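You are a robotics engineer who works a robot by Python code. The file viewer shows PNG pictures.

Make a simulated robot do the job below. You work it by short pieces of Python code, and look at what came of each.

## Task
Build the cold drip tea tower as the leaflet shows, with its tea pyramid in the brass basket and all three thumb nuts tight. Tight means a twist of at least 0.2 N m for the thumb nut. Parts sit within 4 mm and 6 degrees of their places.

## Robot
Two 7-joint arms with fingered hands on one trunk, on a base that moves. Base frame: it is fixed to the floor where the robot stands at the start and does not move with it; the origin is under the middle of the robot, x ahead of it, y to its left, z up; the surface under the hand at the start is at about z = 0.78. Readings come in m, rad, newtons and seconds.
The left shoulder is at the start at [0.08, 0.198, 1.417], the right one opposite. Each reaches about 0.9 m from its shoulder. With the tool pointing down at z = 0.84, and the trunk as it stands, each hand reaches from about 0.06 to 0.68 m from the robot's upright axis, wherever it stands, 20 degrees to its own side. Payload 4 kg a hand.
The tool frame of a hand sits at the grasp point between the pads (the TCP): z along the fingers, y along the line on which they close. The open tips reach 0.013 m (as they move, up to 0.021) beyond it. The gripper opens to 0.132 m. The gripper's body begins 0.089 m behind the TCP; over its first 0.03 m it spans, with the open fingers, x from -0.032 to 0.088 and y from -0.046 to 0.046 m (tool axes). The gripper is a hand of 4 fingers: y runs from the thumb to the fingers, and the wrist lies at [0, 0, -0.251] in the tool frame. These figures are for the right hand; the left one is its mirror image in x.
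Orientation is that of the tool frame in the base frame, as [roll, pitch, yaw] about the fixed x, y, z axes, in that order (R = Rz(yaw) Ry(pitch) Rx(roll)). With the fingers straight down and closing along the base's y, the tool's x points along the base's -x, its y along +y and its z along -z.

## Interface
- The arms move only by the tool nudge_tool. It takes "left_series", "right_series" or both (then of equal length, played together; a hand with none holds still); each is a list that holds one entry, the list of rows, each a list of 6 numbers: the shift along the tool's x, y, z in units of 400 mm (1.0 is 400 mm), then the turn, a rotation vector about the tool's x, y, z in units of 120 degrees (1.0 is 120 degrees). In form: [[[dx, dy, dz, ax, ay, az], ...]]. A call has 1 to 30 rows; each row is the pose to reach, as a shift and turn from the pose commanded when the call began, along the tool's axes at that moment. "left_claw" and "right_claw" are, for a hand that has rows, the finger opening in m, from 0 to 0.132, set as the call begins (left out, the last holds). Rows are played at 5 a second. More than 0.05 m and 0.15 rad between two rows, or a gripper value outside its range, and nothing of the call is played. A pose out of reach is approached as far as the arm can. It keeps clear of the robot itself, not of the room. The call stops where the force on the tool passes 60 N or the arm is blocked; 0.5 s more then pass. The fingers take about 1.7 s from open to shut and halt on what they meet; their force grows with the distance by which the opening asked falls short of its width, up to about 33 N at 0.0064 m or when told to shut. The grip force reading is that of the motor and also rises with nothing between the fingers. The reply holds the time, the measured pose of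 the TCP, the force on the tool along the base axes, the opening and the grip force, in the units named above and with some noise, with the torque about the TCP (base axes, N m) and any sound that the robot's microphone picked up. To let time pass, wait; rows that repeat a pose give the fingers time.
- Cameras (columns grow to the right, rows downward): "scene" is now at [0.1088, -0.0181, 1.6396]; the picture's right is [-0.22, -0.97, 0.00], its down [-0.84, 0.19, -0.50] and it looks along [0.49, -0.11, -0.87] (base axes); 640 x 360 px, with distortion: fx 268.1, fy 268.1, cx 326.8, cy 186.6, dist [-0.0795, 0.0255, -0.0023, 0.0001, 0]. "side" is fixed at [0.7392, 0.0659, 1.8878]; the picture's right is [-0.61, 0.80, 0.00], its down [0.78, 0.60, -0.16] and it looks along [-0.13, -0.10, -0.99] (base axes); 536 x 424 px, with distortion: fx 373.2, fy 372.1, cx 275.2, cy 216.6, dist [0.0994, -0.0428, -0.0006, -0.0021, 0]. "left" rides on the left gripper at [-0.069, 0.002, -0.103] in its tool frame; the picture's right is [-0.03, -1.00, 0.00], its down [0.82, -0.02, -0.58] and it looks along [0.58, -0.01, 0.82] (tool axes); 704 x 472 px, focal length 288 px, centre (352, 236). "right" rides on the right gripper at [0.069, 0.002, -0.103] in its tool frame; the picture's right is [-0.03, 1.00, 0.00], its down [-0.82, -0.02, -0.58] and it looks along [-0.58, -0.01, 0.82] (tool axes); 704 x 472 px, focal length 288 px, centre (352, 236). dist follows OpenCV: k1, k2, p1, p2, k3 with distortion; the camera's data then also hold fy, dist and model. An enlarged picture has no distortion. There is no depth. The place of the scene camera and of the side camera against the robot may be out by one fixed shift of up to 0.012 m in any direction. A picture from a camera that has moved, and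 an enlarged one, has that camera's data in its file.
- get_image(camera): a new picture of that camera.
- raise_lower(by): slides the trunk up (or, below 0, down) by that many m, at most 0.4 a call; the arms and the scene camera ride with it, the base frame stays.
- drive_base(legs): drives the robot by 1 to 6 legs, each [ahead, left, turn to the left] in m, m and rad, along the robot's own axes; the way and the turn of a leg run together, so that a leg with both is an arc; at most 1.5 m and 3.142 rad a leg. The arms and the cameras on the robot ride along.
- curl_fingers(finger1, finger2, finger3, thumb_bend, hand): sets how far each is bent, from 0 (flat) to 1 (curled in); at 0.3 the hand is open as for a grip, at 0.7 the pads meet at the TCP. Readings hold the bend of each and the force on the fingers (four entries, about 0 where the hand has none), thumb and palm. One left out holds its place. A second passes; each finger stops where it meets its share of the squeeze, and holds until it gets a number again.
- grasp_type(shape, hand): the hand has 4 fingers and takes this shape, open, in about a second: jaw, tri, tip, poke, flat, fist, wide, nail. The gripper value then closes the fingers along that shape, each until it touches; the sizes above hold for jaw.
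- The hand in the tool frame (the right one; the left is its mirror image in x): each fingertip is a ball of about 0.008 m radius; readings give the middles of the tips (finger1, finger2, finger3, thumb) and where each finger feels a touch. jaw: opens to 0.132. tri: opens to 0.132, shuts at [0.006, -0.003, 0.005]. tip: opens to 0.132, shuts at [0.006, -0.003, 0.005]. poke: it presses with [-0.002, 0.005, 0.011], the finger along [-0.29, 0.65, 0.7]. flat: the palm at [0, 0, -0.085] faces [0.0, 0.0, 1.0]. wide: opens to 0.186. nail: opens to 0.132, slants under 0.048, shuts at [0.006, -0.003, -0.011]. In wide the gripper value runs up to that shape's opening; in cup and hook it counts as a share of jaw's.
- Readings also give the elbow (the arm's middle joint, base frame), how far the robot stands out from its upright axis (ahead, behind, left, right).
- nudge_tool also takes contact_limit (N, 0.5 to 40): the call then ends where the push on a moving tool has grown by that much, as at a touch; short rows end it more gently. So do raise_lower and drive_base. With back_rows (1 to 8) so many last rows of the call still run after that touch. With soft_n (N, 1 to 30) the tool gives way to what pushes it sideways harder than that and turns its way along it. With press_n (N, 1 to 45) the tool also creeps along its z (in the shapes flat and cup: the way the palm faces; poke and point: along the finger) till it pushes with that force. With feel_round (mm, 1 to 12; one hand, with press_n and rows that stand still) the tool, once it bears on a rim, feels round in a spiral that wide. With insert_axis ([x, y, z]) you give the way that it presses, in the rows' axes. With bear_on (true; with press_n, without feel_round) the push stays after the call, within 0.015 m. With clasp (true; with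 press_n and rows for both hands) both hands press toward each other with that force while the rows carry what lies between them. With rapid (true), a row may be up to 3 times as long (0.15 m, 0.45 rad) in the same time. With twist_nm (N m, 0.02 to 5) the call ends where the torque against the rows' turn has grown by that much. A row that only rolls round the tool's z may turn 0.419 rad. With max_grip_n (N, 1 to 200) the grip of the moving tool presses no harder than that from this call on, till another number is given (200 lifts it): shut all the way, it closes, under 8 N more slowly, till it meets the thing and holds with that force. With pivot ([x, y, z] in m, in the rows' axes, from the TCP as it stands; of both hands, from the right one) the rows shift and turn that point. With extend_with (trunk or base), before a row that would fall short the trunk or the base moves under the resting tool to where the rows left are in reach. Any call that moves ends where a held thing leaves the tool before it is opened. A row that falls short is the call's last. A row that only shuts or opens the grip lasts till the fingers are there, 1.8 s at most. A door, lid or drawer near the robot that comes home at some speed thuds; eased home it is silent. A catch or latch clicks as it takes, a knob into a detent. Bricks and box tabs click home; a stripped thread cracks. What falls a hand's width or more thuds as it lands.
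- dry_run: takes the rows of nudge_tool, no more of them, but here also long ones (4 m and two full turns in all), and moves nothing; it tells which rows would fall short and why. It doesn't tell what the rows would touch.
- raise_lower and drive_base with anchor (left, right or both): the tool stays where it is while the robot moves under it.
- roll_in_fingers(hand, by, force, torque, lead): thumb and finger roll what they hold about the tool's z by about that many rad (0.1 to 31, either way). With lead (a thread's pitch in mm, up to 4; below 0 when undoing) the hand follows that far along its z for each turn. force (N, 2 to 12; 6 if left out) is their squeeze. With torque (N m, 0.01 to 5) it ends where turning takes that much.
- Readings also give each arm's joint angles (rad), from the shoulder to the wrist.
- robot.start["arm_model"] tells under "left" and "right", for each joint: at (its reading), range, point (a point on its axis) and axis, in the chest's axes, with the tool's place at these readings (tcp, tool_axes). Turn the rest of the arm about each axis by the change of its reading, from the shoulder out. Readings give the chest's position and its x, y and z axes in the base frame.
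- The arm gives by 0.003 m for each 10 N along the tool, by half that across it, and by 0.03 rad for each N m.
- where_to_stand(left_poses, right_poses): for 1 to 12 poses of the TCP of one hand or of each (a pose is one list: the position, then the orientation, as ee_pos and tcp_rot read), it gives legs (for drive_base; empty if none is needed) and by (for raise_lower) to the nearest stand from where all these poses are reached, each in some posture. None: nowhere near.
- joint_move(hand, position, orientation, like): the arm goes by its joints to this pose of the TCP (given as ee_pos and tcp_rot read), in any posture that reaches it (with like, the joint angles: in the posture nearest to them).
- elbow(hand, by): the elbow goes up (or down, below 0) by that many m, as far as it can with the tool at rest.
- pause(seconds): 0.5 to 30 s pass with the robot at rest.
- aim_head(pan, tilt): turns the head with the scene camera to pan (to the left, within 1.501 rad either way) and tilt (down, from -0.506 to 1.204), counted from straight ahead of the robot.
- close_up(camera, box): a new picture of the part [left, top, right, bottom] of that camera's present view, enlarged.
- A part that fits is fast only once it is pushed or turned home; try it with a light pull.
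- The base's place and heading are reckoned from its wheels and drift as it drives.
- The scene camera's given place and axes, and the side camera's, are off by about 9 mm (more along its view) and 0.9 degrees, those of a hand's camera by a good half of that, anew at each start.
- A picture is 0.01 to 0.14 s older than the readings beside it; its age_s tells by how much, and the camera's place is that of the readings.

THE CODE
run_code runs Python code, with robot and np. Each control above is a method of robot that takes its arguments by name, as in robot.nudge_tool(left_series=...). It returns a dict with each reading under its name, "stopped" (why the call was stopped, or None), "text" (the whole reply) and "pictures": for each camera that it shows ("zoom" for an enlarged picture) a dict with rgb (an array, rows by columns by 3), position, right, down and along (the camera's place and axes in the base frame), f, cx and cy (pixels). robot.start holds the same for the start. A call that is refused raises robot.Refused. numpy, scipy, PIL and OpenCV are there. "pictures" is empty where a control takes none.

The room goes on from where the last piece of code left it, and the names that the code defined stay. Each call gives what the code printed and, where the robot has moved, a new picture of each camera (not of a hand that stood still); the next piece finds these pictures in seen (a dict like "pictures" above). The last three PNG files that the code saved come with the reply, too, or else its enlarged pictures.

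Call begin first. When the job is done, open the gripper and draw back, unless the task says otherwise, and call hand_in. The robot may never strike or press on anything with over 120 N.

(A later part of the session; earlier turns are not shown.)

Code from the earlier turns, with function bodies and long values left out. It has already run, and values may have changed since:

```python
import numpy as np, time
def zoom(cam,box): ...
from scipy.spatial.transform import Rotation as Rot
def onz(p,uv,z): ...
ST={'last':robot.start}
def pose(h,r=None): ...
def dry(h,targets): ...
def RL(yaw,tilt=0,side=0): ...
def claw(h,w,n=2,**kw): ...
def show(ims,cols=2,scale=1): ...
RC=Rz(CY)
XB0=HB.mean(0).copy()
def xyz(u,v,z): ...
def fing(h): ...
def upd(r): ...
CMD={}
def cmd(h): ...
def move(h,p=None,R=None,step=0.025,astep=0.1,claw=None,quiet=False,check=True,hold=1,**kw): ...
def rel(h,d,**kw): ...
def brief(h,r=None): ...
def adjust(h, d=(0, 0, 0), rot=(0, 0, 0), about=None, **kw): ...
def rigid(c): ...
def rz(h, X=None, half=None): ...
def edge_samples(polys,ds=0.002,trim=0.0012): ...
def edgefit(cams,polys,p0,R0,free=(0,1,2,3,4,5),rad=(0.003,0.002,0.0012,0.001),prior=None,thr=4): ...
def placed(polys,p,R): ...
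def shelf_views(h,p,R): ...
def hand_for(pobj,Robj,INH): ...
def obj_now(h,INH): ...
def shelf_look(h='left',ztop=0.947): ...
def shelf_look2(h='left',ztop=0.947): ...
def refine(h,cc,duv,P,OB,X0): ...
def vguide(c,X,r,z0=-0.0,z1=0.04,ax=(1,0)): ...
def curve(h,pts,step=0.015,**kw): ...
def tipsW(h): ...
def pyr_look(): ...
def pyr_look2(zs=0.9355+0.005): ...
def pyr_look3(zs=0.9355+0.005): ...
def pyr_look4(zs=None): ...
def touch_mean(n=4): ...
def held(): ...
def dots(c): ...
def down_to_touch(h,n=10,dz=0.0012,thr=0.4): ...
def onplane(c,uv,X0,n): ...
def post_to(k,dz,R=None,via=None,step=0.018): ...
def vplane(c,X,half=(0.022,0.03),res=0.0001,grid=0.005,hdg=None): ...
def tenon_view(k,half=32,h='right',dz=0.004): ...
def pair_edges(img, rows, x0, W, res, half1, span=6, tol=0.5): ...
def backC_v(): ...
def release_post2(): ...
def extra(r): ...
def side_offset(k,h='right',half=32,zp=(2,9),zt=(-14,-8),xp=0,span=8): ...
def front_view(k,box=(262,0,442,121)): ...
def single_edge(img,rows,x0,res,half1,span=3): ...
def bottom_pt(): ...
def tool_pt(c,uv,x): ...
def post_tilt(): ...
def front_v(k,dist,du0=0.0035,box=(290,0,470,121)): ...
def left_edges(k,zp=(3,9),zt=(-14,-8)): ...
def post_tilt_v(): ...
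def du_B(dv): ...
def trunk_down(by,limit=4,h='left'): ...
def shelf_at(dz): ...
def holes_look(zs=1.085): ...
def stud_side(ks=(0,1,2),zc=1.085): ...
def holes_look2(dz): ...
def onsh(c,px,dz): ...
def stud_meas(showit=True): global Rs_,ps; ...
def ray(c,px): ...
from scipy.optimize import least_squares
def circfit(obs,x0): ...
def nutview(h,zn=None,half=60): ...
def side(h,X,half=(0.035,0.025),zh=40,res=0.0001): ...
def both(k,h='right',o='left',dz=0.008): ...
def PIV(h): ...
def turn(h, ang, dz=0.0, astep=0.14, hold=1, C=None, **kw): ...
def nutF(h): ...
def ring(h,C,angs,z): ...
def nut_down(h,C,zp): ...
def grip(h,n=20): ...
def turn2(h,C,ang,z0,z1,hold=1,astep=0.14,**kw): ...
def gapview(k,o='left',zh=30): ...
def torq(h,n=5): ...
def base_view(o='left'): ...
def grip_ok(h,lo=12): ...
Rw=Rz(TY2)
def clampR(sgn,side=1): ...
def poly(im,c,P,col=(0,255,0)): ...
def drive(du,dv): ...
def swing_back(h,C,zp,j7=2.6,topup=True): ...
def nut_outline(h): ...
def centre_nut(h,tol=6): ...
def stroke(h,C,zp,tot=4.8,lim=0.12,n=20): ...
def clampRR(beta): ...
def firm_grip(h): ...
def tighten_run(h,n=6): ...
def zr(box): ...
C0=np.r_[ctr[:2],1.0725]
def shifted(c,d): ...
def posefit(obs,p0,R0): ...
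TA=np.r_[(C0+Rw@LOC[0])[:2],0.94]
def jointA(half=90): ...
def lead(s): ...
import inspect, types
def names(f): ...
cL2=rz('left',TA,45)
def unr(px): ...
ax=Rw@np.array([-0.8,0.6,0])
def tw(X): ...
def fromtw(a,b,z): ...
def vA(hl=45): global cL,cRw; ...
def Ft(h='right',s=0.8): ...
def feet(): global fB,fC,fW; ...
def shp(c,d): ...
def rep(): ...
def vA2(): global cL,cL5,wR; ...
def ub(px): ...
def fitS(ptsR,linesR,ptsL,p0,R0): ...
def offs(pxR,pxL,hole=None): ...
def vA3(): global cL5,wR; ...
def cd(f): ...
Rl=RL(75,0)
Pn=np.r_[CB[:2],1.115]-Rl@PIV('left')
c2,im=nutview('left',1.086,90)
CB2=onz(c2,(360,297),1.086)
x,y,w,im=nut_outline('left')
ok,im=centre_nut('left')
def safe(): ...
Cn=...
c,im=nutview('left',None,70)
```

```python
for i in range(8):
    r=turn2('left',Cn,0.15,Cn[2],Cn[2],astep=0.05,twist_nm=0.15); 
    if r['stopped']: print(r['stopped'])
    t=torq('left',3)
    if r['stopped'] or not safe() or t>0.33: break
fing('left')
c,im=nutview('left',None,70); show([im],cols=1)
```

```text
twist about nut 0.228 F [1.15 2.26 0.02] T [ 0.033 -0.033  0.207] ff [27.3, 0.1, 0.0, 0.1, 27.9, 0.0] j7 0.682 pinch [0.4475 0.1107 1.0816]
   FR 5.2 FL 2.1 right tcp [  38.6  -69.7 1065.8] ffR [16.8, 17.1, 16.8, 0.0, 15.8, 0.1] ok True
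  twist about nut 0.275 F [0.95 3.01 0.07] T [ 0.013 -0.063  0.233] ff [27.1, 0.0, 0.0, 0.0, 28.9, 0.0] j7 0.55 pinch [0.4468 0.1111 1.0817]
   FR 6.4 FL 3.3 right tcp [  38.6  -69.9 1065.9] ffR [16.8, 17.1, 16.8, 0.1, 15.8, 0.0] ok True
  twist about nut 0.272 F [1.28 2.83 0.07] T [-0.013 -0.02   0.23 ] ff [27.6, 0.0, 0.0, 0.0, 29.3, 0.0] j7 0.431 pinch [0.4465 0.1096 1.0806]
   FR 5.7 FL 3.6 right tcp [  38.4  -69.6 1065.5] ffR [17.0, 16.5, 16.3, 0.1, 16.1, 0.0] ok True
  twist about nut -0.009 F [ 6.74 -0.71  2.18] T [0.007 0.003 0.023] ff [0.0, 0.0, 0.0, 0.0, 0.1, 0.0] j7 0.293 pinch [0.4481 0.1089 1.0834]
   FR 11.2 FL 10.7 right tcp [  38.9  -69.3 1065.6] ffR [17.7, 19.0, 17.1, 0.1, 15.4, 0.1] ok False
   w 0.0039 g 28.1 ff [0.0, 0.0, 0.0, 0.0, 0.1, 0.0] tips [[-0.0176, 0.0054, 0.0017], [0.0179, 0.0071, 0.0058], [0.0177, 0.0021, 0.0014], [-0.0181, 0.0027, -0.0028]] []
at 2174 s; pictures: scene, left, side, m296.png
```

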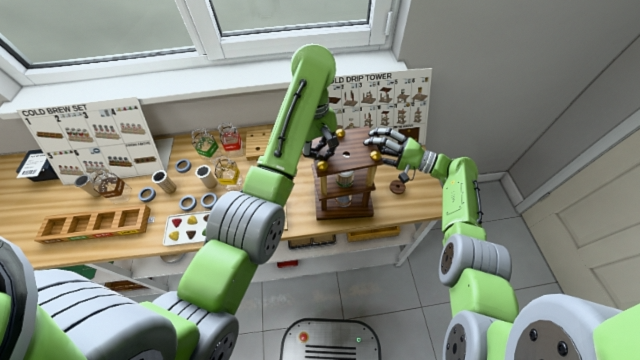

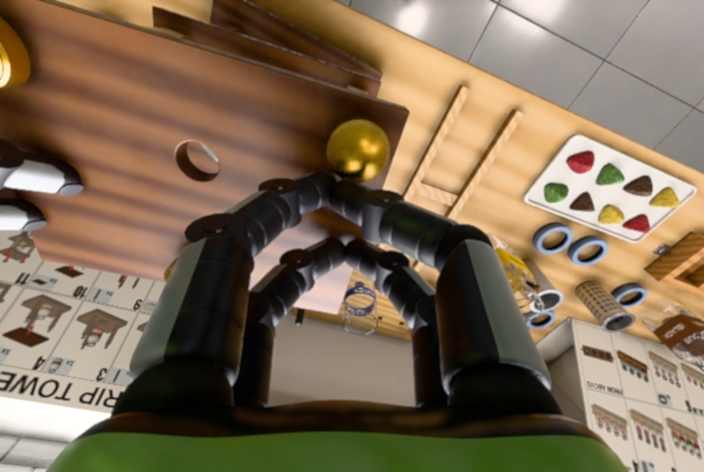

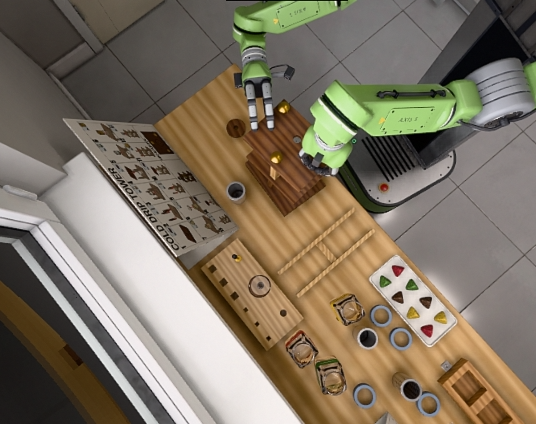

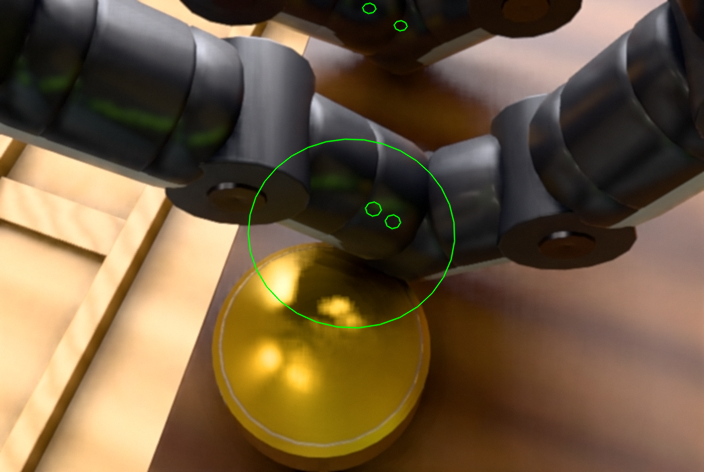

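```python
p,R=cmd('left'); d=R[:,0].copy(); d[2]=0; print(Rw.T@d)
for i in range(5):
    rel('left',0.004*d+np.array([0,0,0.0005]),step=0.001,check=False,quiet=True)
    FL=Ft('left',0.5); FR=Rw.T@np.array(ST['last']['right_mean force']); print('     R',FR.round(1))
    if np.linalg.norm(FL)<1.2: break
fing('left');fing('right')
c=rz('right',fromtw(-28,-72,980),200); z=zoom('scene',[295,105,395,225])
show([np.rot90(c['rgb'],-1).copy(),z['rgb']],cols=2)
```

```text
[0.9264 0.3766 0.    ]
  F tower [3.4 0.  1.1] T [0.04 0.   0.04] tcp [  -7.7   82.8 1088.9]
     R [-1.6 -2.8  1.9]
  F tower [3.6 0.9 3.1] T [-0.05  0.07  0.1 ] tcp [  -4.4   85.3 1091.2]
     R [-2.  -3.4  1.5]
Traceback (most recent call last):
  File "code36", line 34, in rel
    p,R=cmd(h); return move(h,p+np.array(d,float),R,**kw)
                       ~~~~^^^^^^^^^^^^^^^^^^^^^^^^^^^^^^
  File "code36", line 30, in move
    if r['stopped']: brief(h); return r
                     ~~~~~^^^
  File "code36", line 44, in brief
    print(h[0],'uvz',uvz(p),'rpy',np.degrees(r[h+'_tcp_rot']).round(1),'F',r[h+'_ft_force'],'T',r[h+'_ft_torque'],'w',r[h+'_grip_width'],'g',r[h+'_finger_force'],('STOP '+r['stopped'][:75]) if r.get('stopped') else '')
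                     ~~~^^^
  File "code25", line 5, in uvz
    def uvz(X): return RC.T@(XB0+Rot.from_euler('z',-FR['a']).as_matrix()@(np.array(X)-XB0-FR['t']))
                                                     ~~^^^^^
IndexError: only integers, slices (`:`), ellipsis (`...`), numpy.newaxis (`None`) and integer or boolean arrays are valid indices
at 2184 s; pictures: scene, left, side
```

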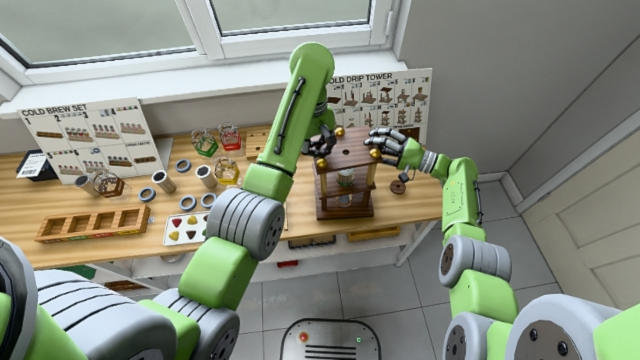

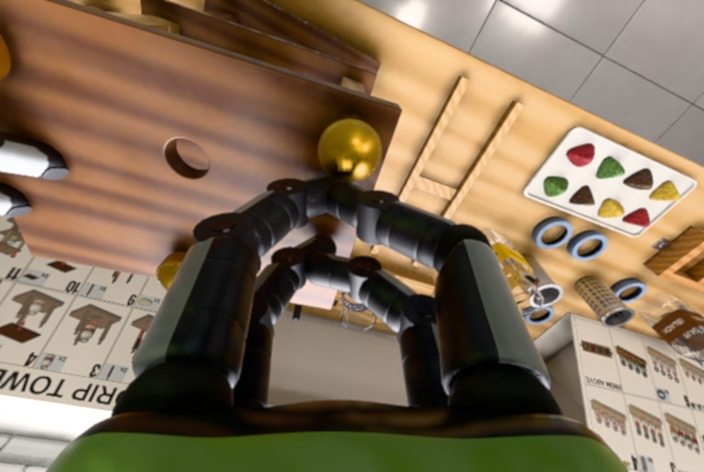

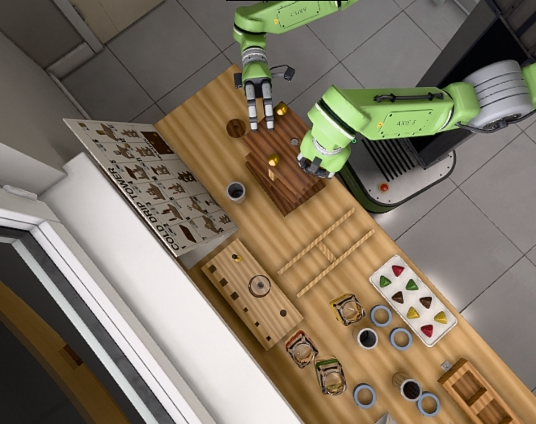

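```python
pairs=[(C0,(0.473,0.0344)),(Pn,(0.4469,0.1273)),(TA,(0.4413,-0.036)),(cL2['position'],(0.2333,0.1847))]
def f(x):
    global FR
    FR={'a':x[0],'t':np.array([x[1],x[2],0])}
    return np.concatenate([(RC.T@(XB0+Rot.from_euler('z',-x[0]).as_matrix()@(np.array(X)-XB0-FR['t'])))[:2]-np.array(u) for X,u in pairs])*1000
s=least_squares(f,[0,0,0],x_scale=0.001); f(s.x); print(FR,s.fun.round(2))
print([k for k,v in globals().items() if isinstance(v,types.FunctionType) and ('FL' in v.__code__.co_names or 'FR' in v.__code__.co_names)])
r=ST['last']; print(r['stopped']); print(r['text'][:700])
brief('left');fing('left');brief('right');fing('right')
c=rz('right',fromtw(-28,-72,980),200); z=zoom('scene',[295,105,395,225])
show([np.rot90(c['rgb'],-1).copy(),z['rgb']],cols=2)
c,im=nutview('left',None,110); show([im],cols=1)
```

```text
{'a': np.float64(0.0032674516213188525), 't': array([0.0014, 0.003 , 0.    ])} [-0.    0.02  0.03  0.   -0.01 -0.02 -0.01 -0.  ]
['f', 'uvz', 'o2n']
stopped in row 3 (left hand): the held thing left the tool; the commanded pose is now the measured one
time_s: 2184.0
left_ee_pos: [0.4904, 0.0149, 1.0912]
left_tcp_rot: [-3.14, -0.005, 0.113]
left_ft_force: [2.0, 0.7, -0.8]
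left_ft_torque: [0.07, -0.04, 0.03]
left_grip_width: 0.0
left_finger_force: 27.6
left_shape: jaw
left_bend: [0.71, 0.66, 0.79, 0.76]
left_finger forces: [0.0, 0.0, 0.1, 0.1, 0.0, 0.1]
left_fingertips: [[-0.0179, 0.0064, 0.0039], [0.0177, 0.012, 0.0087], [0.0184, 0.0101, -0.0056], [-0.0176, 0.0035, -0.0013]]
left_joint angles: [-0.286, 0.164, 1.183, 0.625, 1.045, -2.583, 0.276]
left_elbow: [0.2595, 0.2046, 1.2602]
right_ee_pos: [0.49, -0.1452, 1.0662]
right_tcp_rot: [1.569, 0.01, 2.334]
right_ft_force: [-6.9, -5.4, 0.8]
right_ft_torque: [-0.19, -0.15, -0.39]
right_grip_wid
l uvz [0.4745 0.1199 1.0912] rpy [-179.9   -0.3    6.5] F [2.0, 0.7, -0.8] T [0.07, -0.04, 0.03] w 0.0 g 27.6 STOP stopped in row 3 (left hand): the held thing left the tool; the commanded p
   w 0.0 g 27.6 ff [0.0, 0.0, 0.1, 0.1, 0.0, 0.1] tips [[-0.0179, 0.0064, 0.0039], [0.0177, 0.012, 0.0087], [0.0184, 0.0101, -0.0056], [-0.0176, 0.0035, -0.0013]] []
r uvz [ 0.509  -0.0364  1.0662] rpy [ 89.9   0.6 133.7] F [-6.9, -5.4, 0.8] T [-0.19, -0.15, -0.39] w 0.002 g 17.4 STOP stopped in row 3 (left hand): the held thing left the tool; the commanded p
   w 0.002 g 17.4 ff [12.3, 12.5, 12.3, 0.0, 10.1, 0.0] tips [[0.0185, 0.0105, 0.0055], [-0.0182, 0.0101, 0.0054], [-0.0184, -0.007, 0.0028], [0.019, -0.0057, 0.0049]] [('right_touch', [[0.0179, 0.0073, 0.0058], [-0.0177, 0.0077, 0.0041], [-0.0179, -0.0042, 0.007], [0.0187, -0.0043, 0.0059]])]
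at 2186 s; pictures: m297.png, m298.png
```

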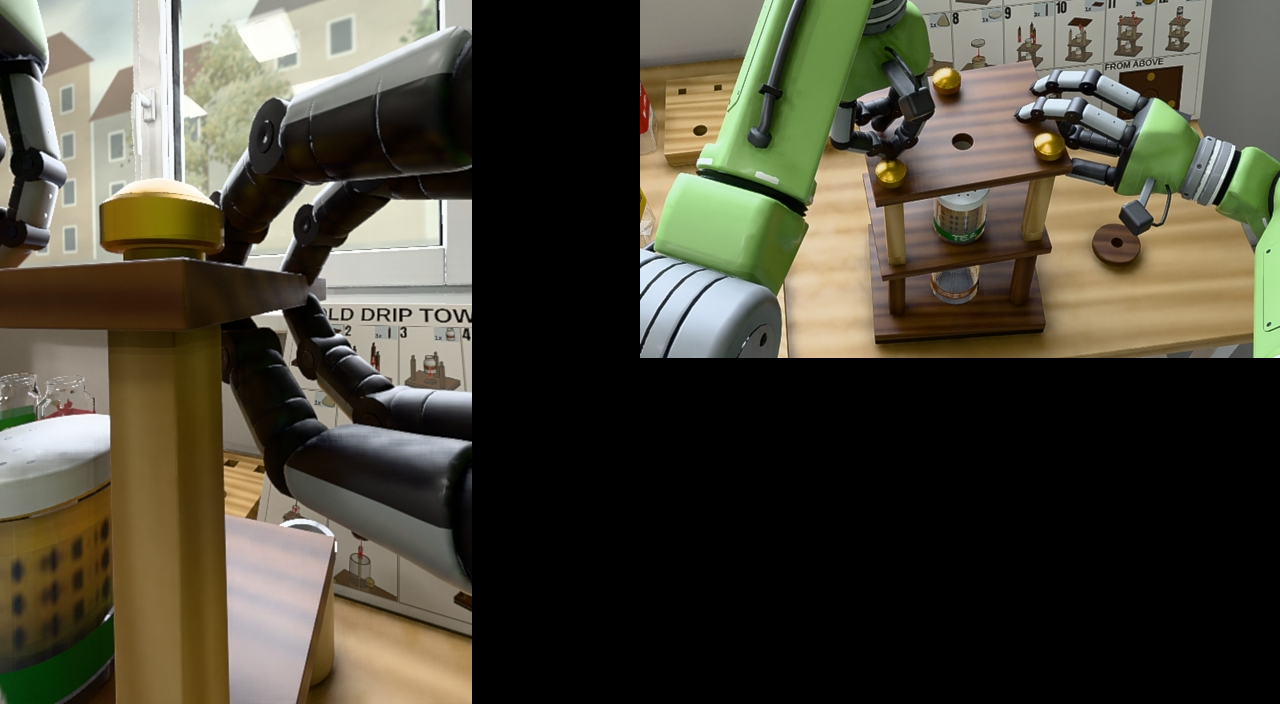

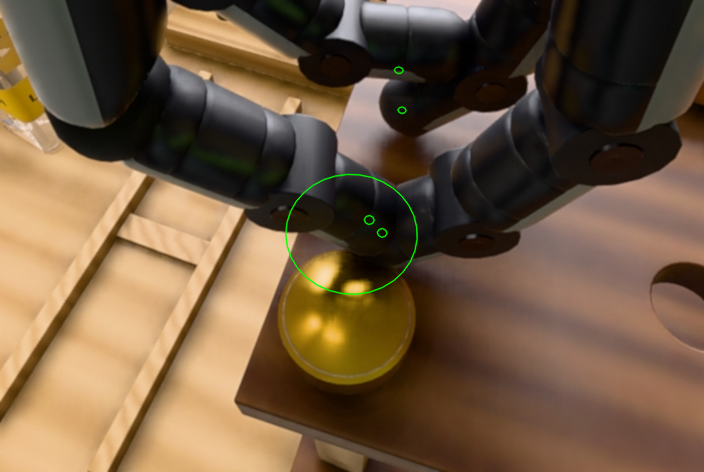

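```python
CMD.clear()
claw('right',0.0,n=2,max_grip_n=4)
print(ST['last']['stopped']); brief('right'); fing('right')
claw('right',0.03,n=4)
print(ST['last']['stopped'])
Ft('right',0.5); print('L',(Rw.T@np.array(ST['last']['left_mean force'])).round(1)); fing('right')
c=rz('right',fromtw(-28,-72,980),200); z=zoom('scene',[295,105,395,225])
show([np.rot90(c['rgb'],-1).copy(),z['rgb']],cols=2)
```

```text
None
r uvz [ 0.5075 -0.0389  1.0673] rpy [ 89.8   0.3 134. ] F [-9.0, -2.1, 3.1] T [-0.03, -0.05, -0.03] w 0.0014 g 4.6 
   w 0.0014 g 4.6 ff [6.7, 6.5, 4.4, 0.0, 5.9, 0.1] tips [[0.0176, 0.0102, 0.0062], [-0.0182, 0.0101, 0.0054], [-0.0177, -0.0069, 0.0035], [0.019, -0.0071, 0.006]] [('right_touch', [[0.0183, 0.0085, 0.0061], [-0.0181, 0.0084, 0.0055], [-0.0187, -0.0041, 0.0043], [0.0188, -0.0043, 0.0051]])]
None
  F tower [-0.  -0.2  0.2] T [0.02 0.04 0.  ] tcp [  37.3  -69.6 1066.3]
L [ 0.3 -0.5 -0.2]
   w 0.0296 g 0.0 ff [0.0, 0.1, 0.0, 0.0, 0.0, 0.0] tips [[0.0182, 0.0226, 0.0051], [-0.0179, 0.0229, 0.0057], [-0.0179, -0.023, 0.0053], [0.0177, -0.023, 0.0056]] []
at 2190 s; pictures: scene, right, side, m299.png
```

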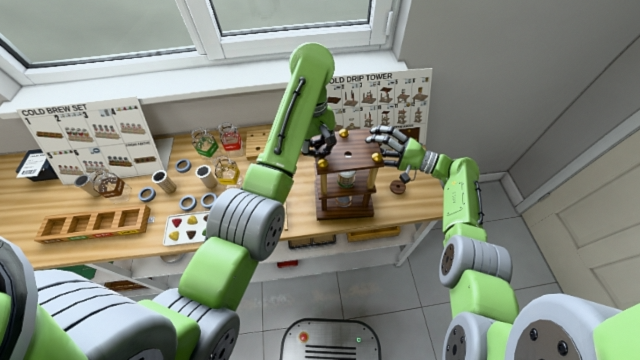

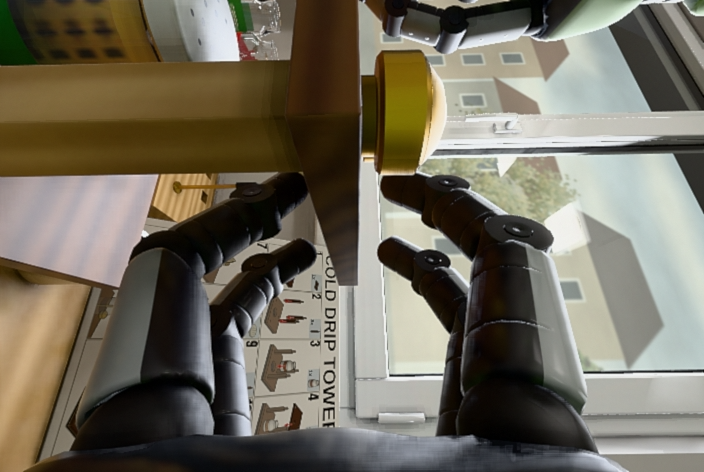

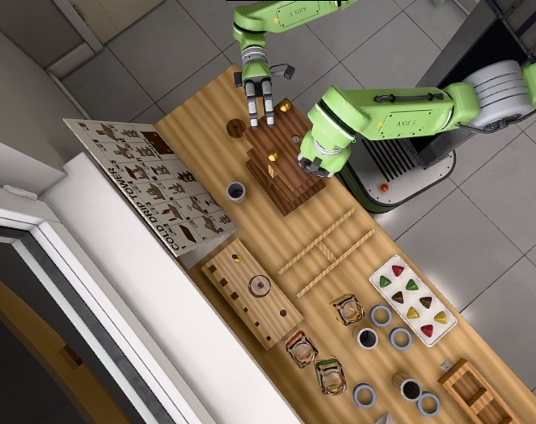

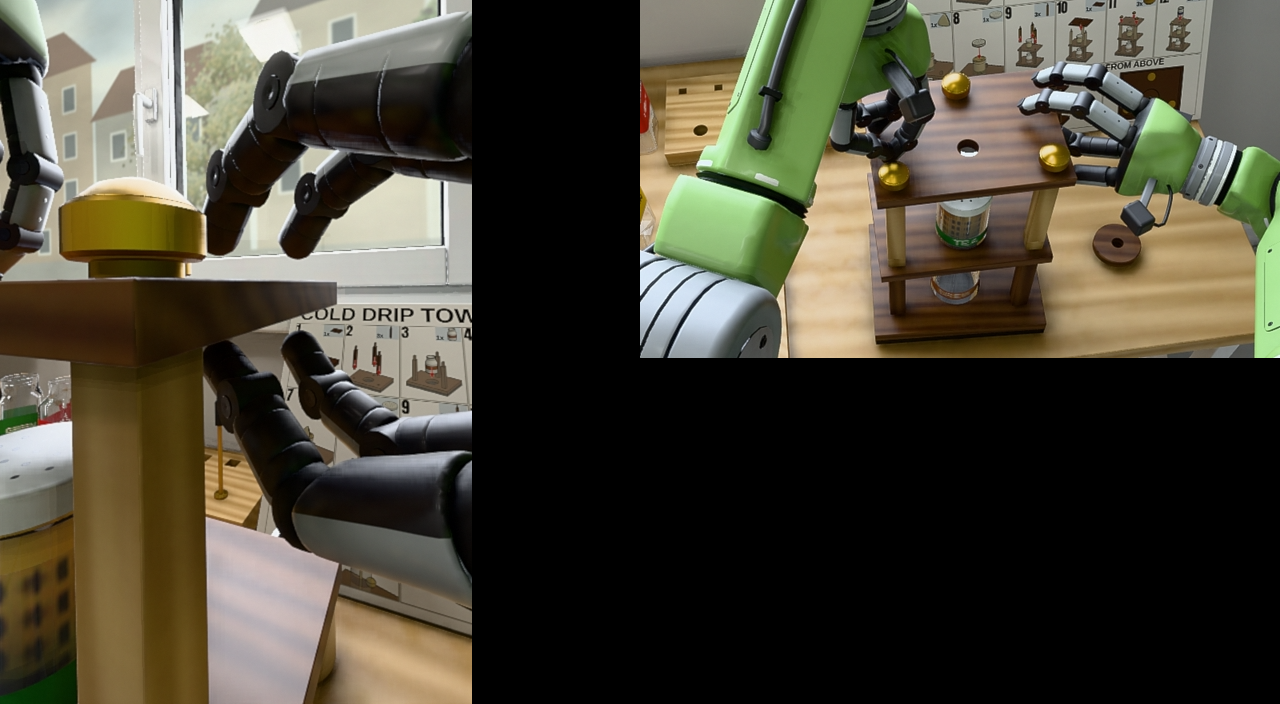

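```python
claw('right',0.045,max_grip_n=26)
rel('left',Rw@np.array([0.003,0.001,0.028]),step=0.004,contact_limit=3)
print(ST['last']['stopped'])
claw('left',0.044,n=4)
p,R=cmd('right')
move('right',p-0.095*R[:,2],R,step=0.008,contact_limit=3)
brief('left');fing('left')
c=rz('right',fromtw(-28,-72,940),150); z=zoom('scene',[295,105,395,225])
show([np.rot90(c['rgb'],-1).copy(),z['rgb']],cols=2)
r=ST['last']; print(r['trunk travel left (down, up)'],r['chest position'])
```

```text
l uvz [0.477  0.1211 1.1197] rpy [-180.    -0.2    6.5] F [-0.5, -0.5, 0.2] T [-0.04, -0.02, 0.0] w 0.0 g 28.2 
None
r uvz [ 0.4565 -0.1155  1.063 ] rpy [ 90.    0.2 134.1] F [-0.3, 0.4, 0.7] T [-0.02, -0.02, 0.01] w 0.0437 g 0.1 
l uvz [0.4768 0.121  1.1195] rpy [-180.    -0.3    6.6] F [-0.4, 1.1, 0.6] T [-0.02, -0.02, -0.03] w 0.043 g 0.1 
   w 0.043 g 0.1 ff [0.0, 0.0, 0.0, 0.0, 0.0, 0.0] tips [[-0.018, 0.0297, 0.005], [0.0179, 0.03, 0.0053], [0.0176, -0.0302, 0.0044], [-0.0177, -0.0297, 0.0057]] []
[-0.835, 0.005] [-0.045, 0.1748, 1.4281]
at 2199 s; pictures: scene, right, left, side, m300.png
```

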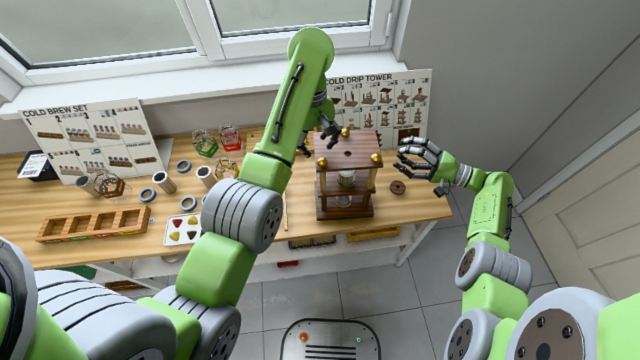

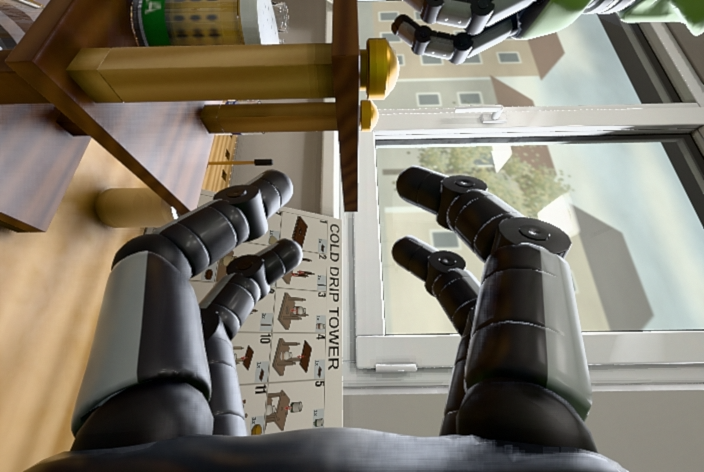

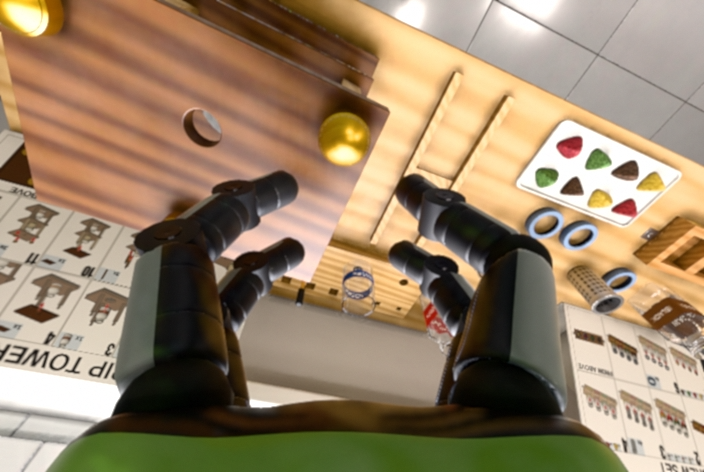

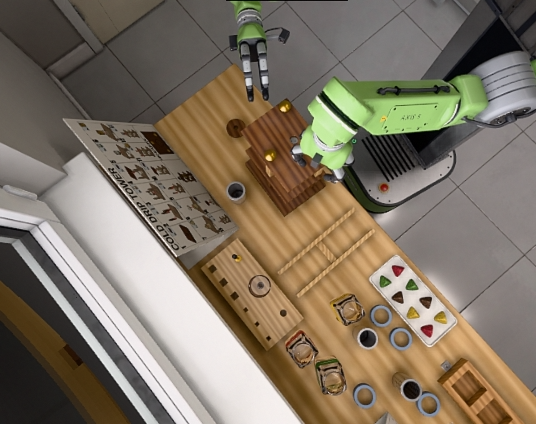

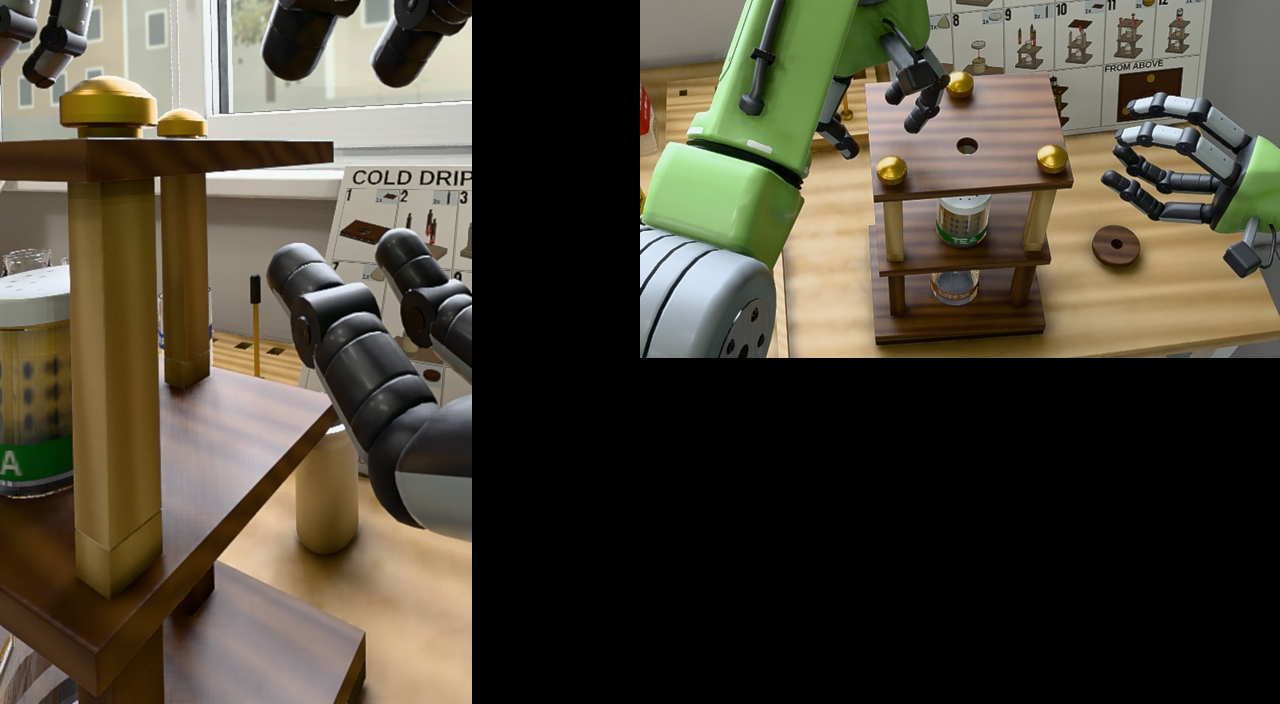

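```python
rel('left',[0,0,0.012],step=0.006)
move('left',xyz(0.47,0.21,1.135),RL(75,0),step=0.015,astep=0.1)
upd(robot.raise_lower(by=-0.03)); CMD.clear()
brief('left');brief('right')
Rb1=Rot.from_rotvec(ax*np.radians(2)).as_matrix()@clampRR(35)
P1=fromtw(38,-70,929.5)
print(dry('right',[(P1-0.085*Rb1[:,2]+np.array([0,0,0.05]),Rb1),(P1-0.085*Rb1[:,2],Rb1),(P1-0.04*Rb1[:,2],Rb1),(P1,Rb1)]))
Pn=np.r_[CB2[:2],1.115]-Rl@PIV('left')
print(dry('left',[(Pn,Rl),(Pn-np.array([0,0,0.034]),Rl)]))
print(ST['last']['chest position'])
```

```text
l uvz [0.4776 0.1214 1.1314] rpy [-180.    -0.3    6.5] F [0.7, 0.0, 0.0] T [0.0, 0.0, -0.02] w 0.043 g 0.1 
l uvz [0.4702 0.2092 1.1343] rpy [-180.    -0.2   75. ] F [0.8, -0.4, 0.4] T [0.0, 0.02, -0.02] w 0.043 g 0.1 
l uvz [0.4673 0.2086 1.1016] rpy [-179.9   -0.2   75. ] F [0.0, -0.7, -0.7] T [0.03, -0.01, 0.01] w 0.043 g 0.0 
r uvz [ 0.4555 -0.1161  1.0351] rpy [ 90.    0.3 134.1] F [-0.3, -0.6, 0.2] T [-0.02, -0.01, -0.01] w 0.0437 g 0.1 
every row is in reach
every row is in reach
[-0.0445, 0.1749, 1.3985]
at 2205 s; pictures: scene, right, left, side
```

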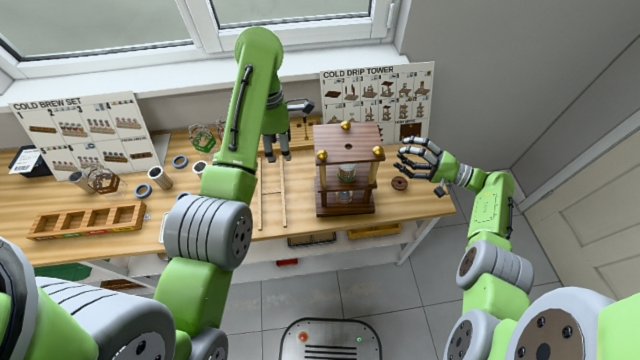

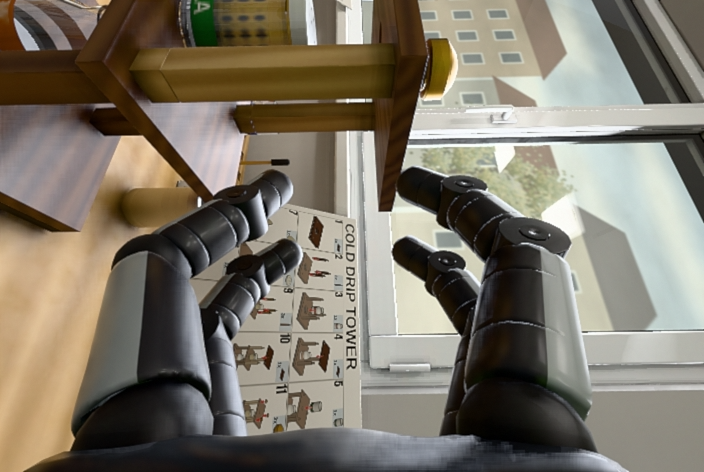

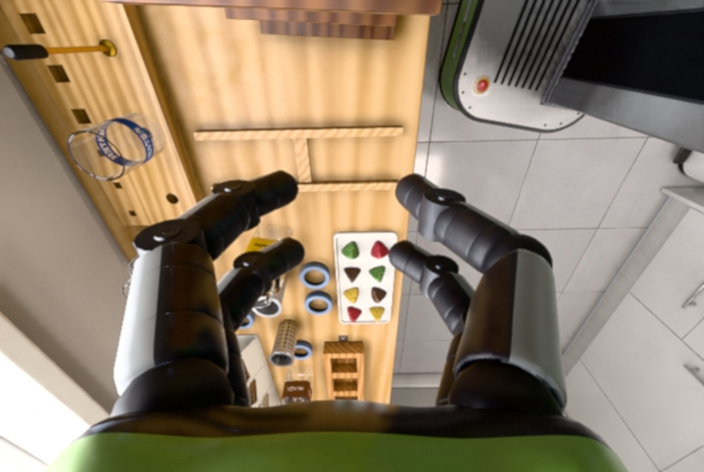

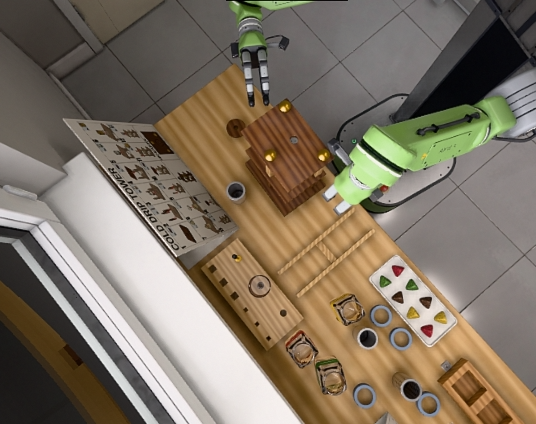

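```python
curve('right',[(P1-0.085*Rb1[:,2]+np.array([0,0,0.05]),Rb1),(P1-0.085*Rb1[:,2],Rb1)],contact_limit=3)
move('right',P1,Rb1,step=0.008,contact_limit=2)
claw('right',0.026)
print(ST['last']['chest position'],ST['last']['right_joint angles'])
p,R=cmd('left')
move('left',np.r_[p[:2],1.12],Rl,step=0.012)
move('left',Pn,Rl,step=0.012,contact_limit=3)
print(ST['last']['chest position']); brief('right'); fing('right')
c=rz('right',P1,110); c2,im=nutview('left',1.086,90)
show([np.rot90(c['rgb'],-1).copy(),im],cols=2)
```

```text
r uvz [ 0.4536 -0.1064  0.9321] rpy [ 91.9   0.2 129.4] F [0.1, -0.8, -0.4] T [0.02, 0.0, 0.02] w 0.0437 g 0.1 
r uvz [ 0.5092 -0.0363  0.9296] rpy [ 92.    0.2 129.4] F [0.6, 0.3, 0.1] T [-0.02, 0.0, 0.01] w 0.0437 g 0.0 
[-0.0436, 0.1765, 1.3985] [0.264, 0.396, 0.278, 0.33, 2.152, -1.632, -1.66]
l uvz [0.4693 0.2091 1.1247] rpy [-180.    -0.2   75. ] F [-0.5, 0.2, -0.7] T [0.01, -0.03, 0.0] w 0.043 g 0.1 
l uvz [0.448  0.1268 1.123 ] rpy [-180.    -0.2   75. ] F [-0.4, 0.2, 0.3] T [0.01, -0.01, 0.01] w 0.043 g 0.0 
[-0.0438, 0.1749, 1.3992]
r uvz [ 0.509  -0.0366  0.9295] rpy [ 92.    0.2 129.4] F [0.7, 1.2, -0.8] T [-0.02, 0.01, 0.0] w 0.0251 g 0.1 
   w 0.0251 g 0.1 ff [0.0, 0.0, 0.0, 0.0, 0.1, 0.0] tips [[0.0176, 0.0205, 0.0052], [-0.0178, 0.0214, 0.0046], [-0.0178, -0.0215, 0.0045], [0.0178, -0.0209, 0.0057]] []
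at 2220 s; pictures: scene, right, left, side, m301.png
```

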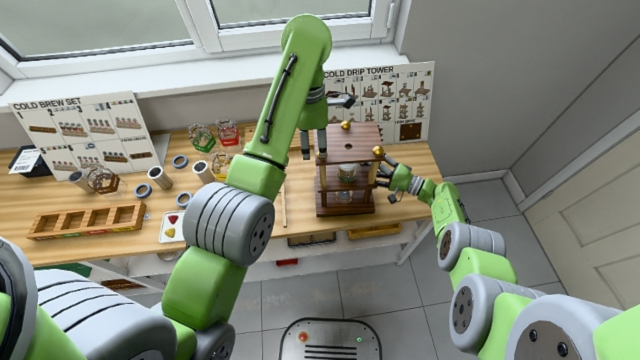

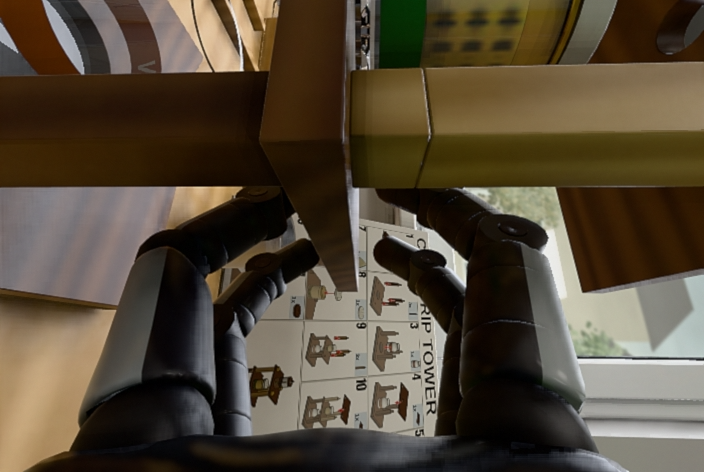

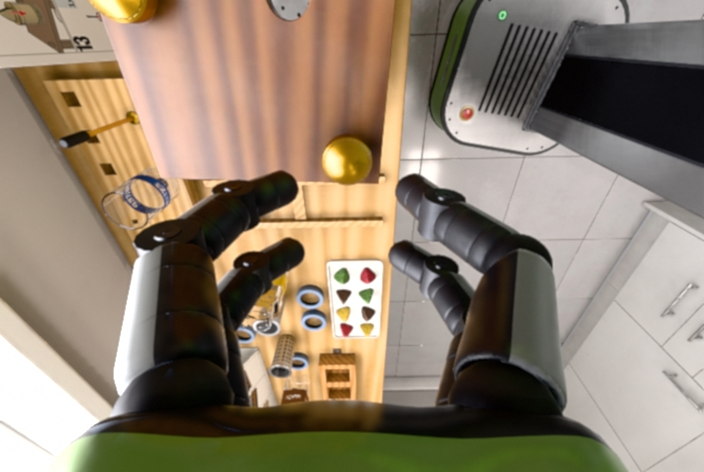

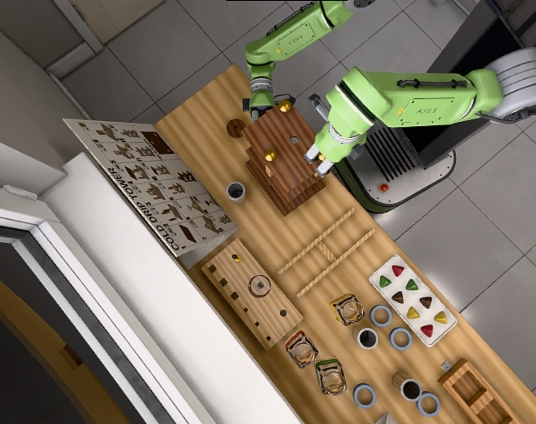

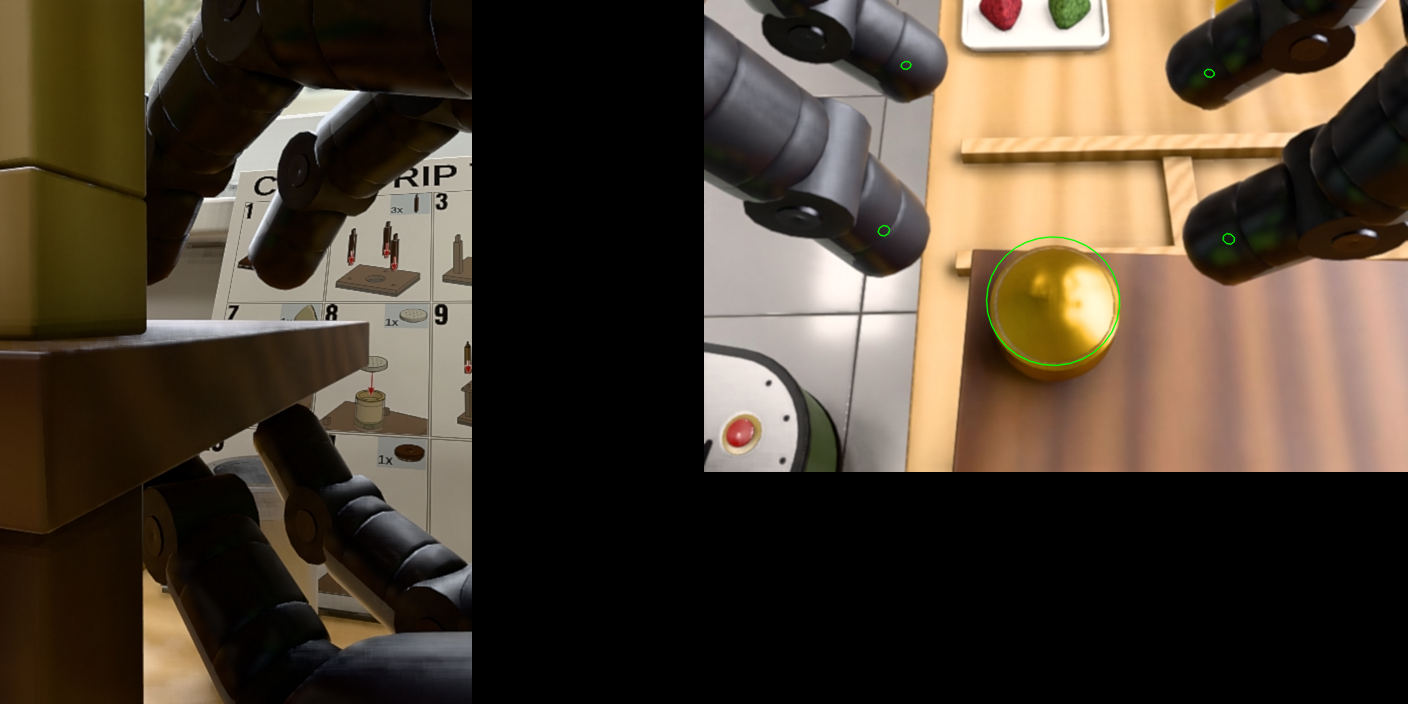

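```python
adjust('right',(0,0,-2))
claw('right',0.0,n=6,max_grip_n=8)
Ft();fing('right')
claw('right',0.0,n=4,max_grip_n=22)
Ft();fing('right')
c2,im=nutview('left',1.086,90); show([im],cols=1)
```

```text
r uvz [ 0.5085 -0.0366  0.9288] rpy [ 92.    0.2 129.4] F [0.5, -1.0, 0.1] T [0.02, 0.0, 0.02] w 0.0251 g 0.1 
  F tower [ 0.4 -0.1  1.5] T [-0.01 -0.04  0.02] tcp [ 39.5 -68.9 928.6]
   w 0.0057 g 7.8 ff [7.1, 9.0, 6.9, 0.0, 7.8, 0.0] tips [[0.0183, 0.0121, 0.0055], [-0.0181, 0.012, 0.0056], [-0.0175, -0.0103, 0.005], [0.018, -0.0101, 0.0055]] [('right_touch', [[0.0176, 0.0077, 0.005], [-0.0178, 0.0073, 0.0061], [-0.0182, -0.0047, 0.0052], [0.0171, -0.0056, 0.0054]])]
  F tower [0.6 0.5 0.8] T [ 0.03 -0.11  0.  ] tcp [ 39.8 -67.4 928.3]
   w 0.0066 g 21.8 ff [19.3, 21.8, 18.8, 0.0, 21.6, 0.0] tips [[0.0183, 0.0121, 0.0055], [-0.0174, 0.0104, 0.0037], [-0.0176, -0.0096, 0.0037], [0.018, -0.0101, 0.0051]] [('right_touch', [[0.0186, 0.0066, 0.005], [-0.0175, 0.0065, 0.0051], [-0.0178, -0.0049, 0.0043], [0.0179, -0.0056, 0.0055]])]
at 2225 s; pictures: scene, right, side, m302.png
```

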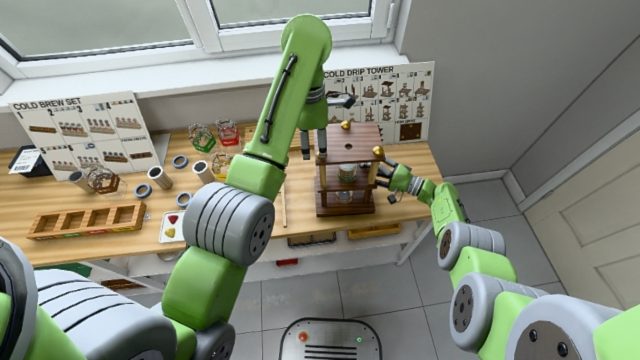

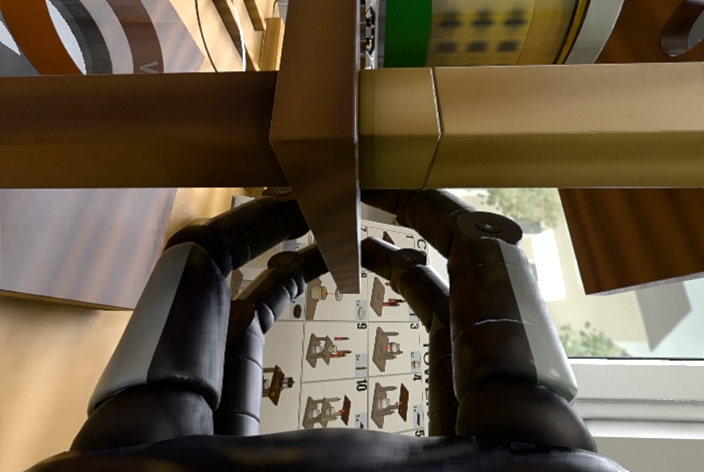

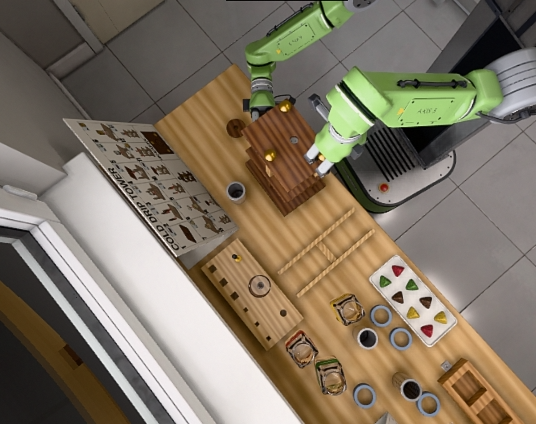

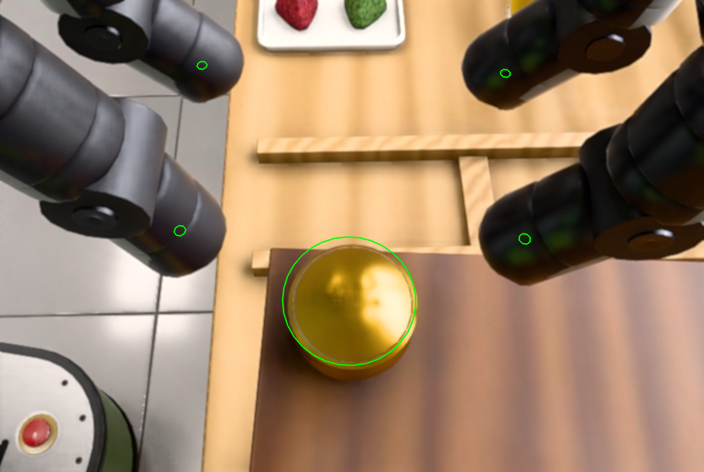

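```python
CB3=onz(c2,(351,308),1.086); print(tw(CB3))
move('left',np.r_[CB3[:2],1.0865]-Rl@PIV('left'),Rl,step=0.004,contact_limit=2.5)
down_to_touch('left',9,0.001)
rel('left',[0,0,0.001],step=0.002,check=False)
def centre2(h,x0,y0,tol=4):
    for i in range(7):
        x,y,w,im=nut_outline(h); print('  outline',x,y,w,'z',round(pose(h)[0][2],4))
        if abs(w-210)>14: return False,im
        if abs(x-x0)<=tol+5 and abs(y-y0)<=tol and max(ST['last'][h+'_finger forces'])<0.5 and pose(h)[0][2]<1.0885: return True,im
        p,R=cmd(h); fw=R[:,0]; lf=np.cross((0,0,1),fw)
        dz=0.0007 if max(ST['last'][h+'_finger forces'])>=0.5 else (-0.0007 if pose(h)[0][2]>=1.0885 else 0)
        move(h,p+0.7*(fw*(y0-y)/7.1+lf*(x0-x)/7.6)/1000+np.array([0,0,dz]),R,step=0.003,check=False,hold=2,quiet=True)
    return False,im
ok,im=centre2('left',356,139); print(ok); brief('left'); fing('left'); brief('right'); show([im],cols=1)
```

```text
[ -28.8587   71.0969 1086.    ]
l uvz [0.4489 0.1261 1.0913] rpy [179.7   0.3  74.9] F [0.4, -1.0, 0.0] T [0.0, -0.01, 0.01] w 0.043 g 0.1 
touch at [0.4485 0.1257 1.0859] cmd [0.4482 0.1254 1.0854] [2.6, 0.0, 0.1, 0.1, 0.0, 0.1] [[-0.018, 0.0305, 0.0137], None, None, None]
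l uvz [0.4492 0.1244 1.0858] rpy [179.6   0.3  74.8] F [-0.4, 0.5, 2.7] T [-0.01, -0.04, 0.03] w 0.0431 g 0.0 
  outline 396.0 116 206 z 1.0858
  outline 373.0 131 210 z 1.0871
  outline 365.5 133 211 z 1.0873
  outline 351.5 139 211 z 1.0873
True
l uvz [0.4559 0.1283 1.0873] rpy [179.6   0.5  74.9] F [-0.1, 0.1, -0.5] T [0.01, 0.04, -0.01] w 0.0431 g 0.0 
   w 0.0431 g 0.0 ff [0.0, 0.0, 0.1, 0.0, 0.0, 0.0] tips [[-0.018, 0.0297, 0.005], [0.0179, 0.03, 0.0053], [0.0176, -0.0302, 0.0044], [-0.0177, -0.0297, 0.0057]] []
r uvz [ 0.5094 -0.0351  0.9282] rpy [ 91.7   0.1 129.7] F [-2.0, -0.2, 0.6] T [0.1, -0.13, 0.17] w 0.0058 g 21.4
at 2233 s; pictures: scene, left, side, m303.png
```

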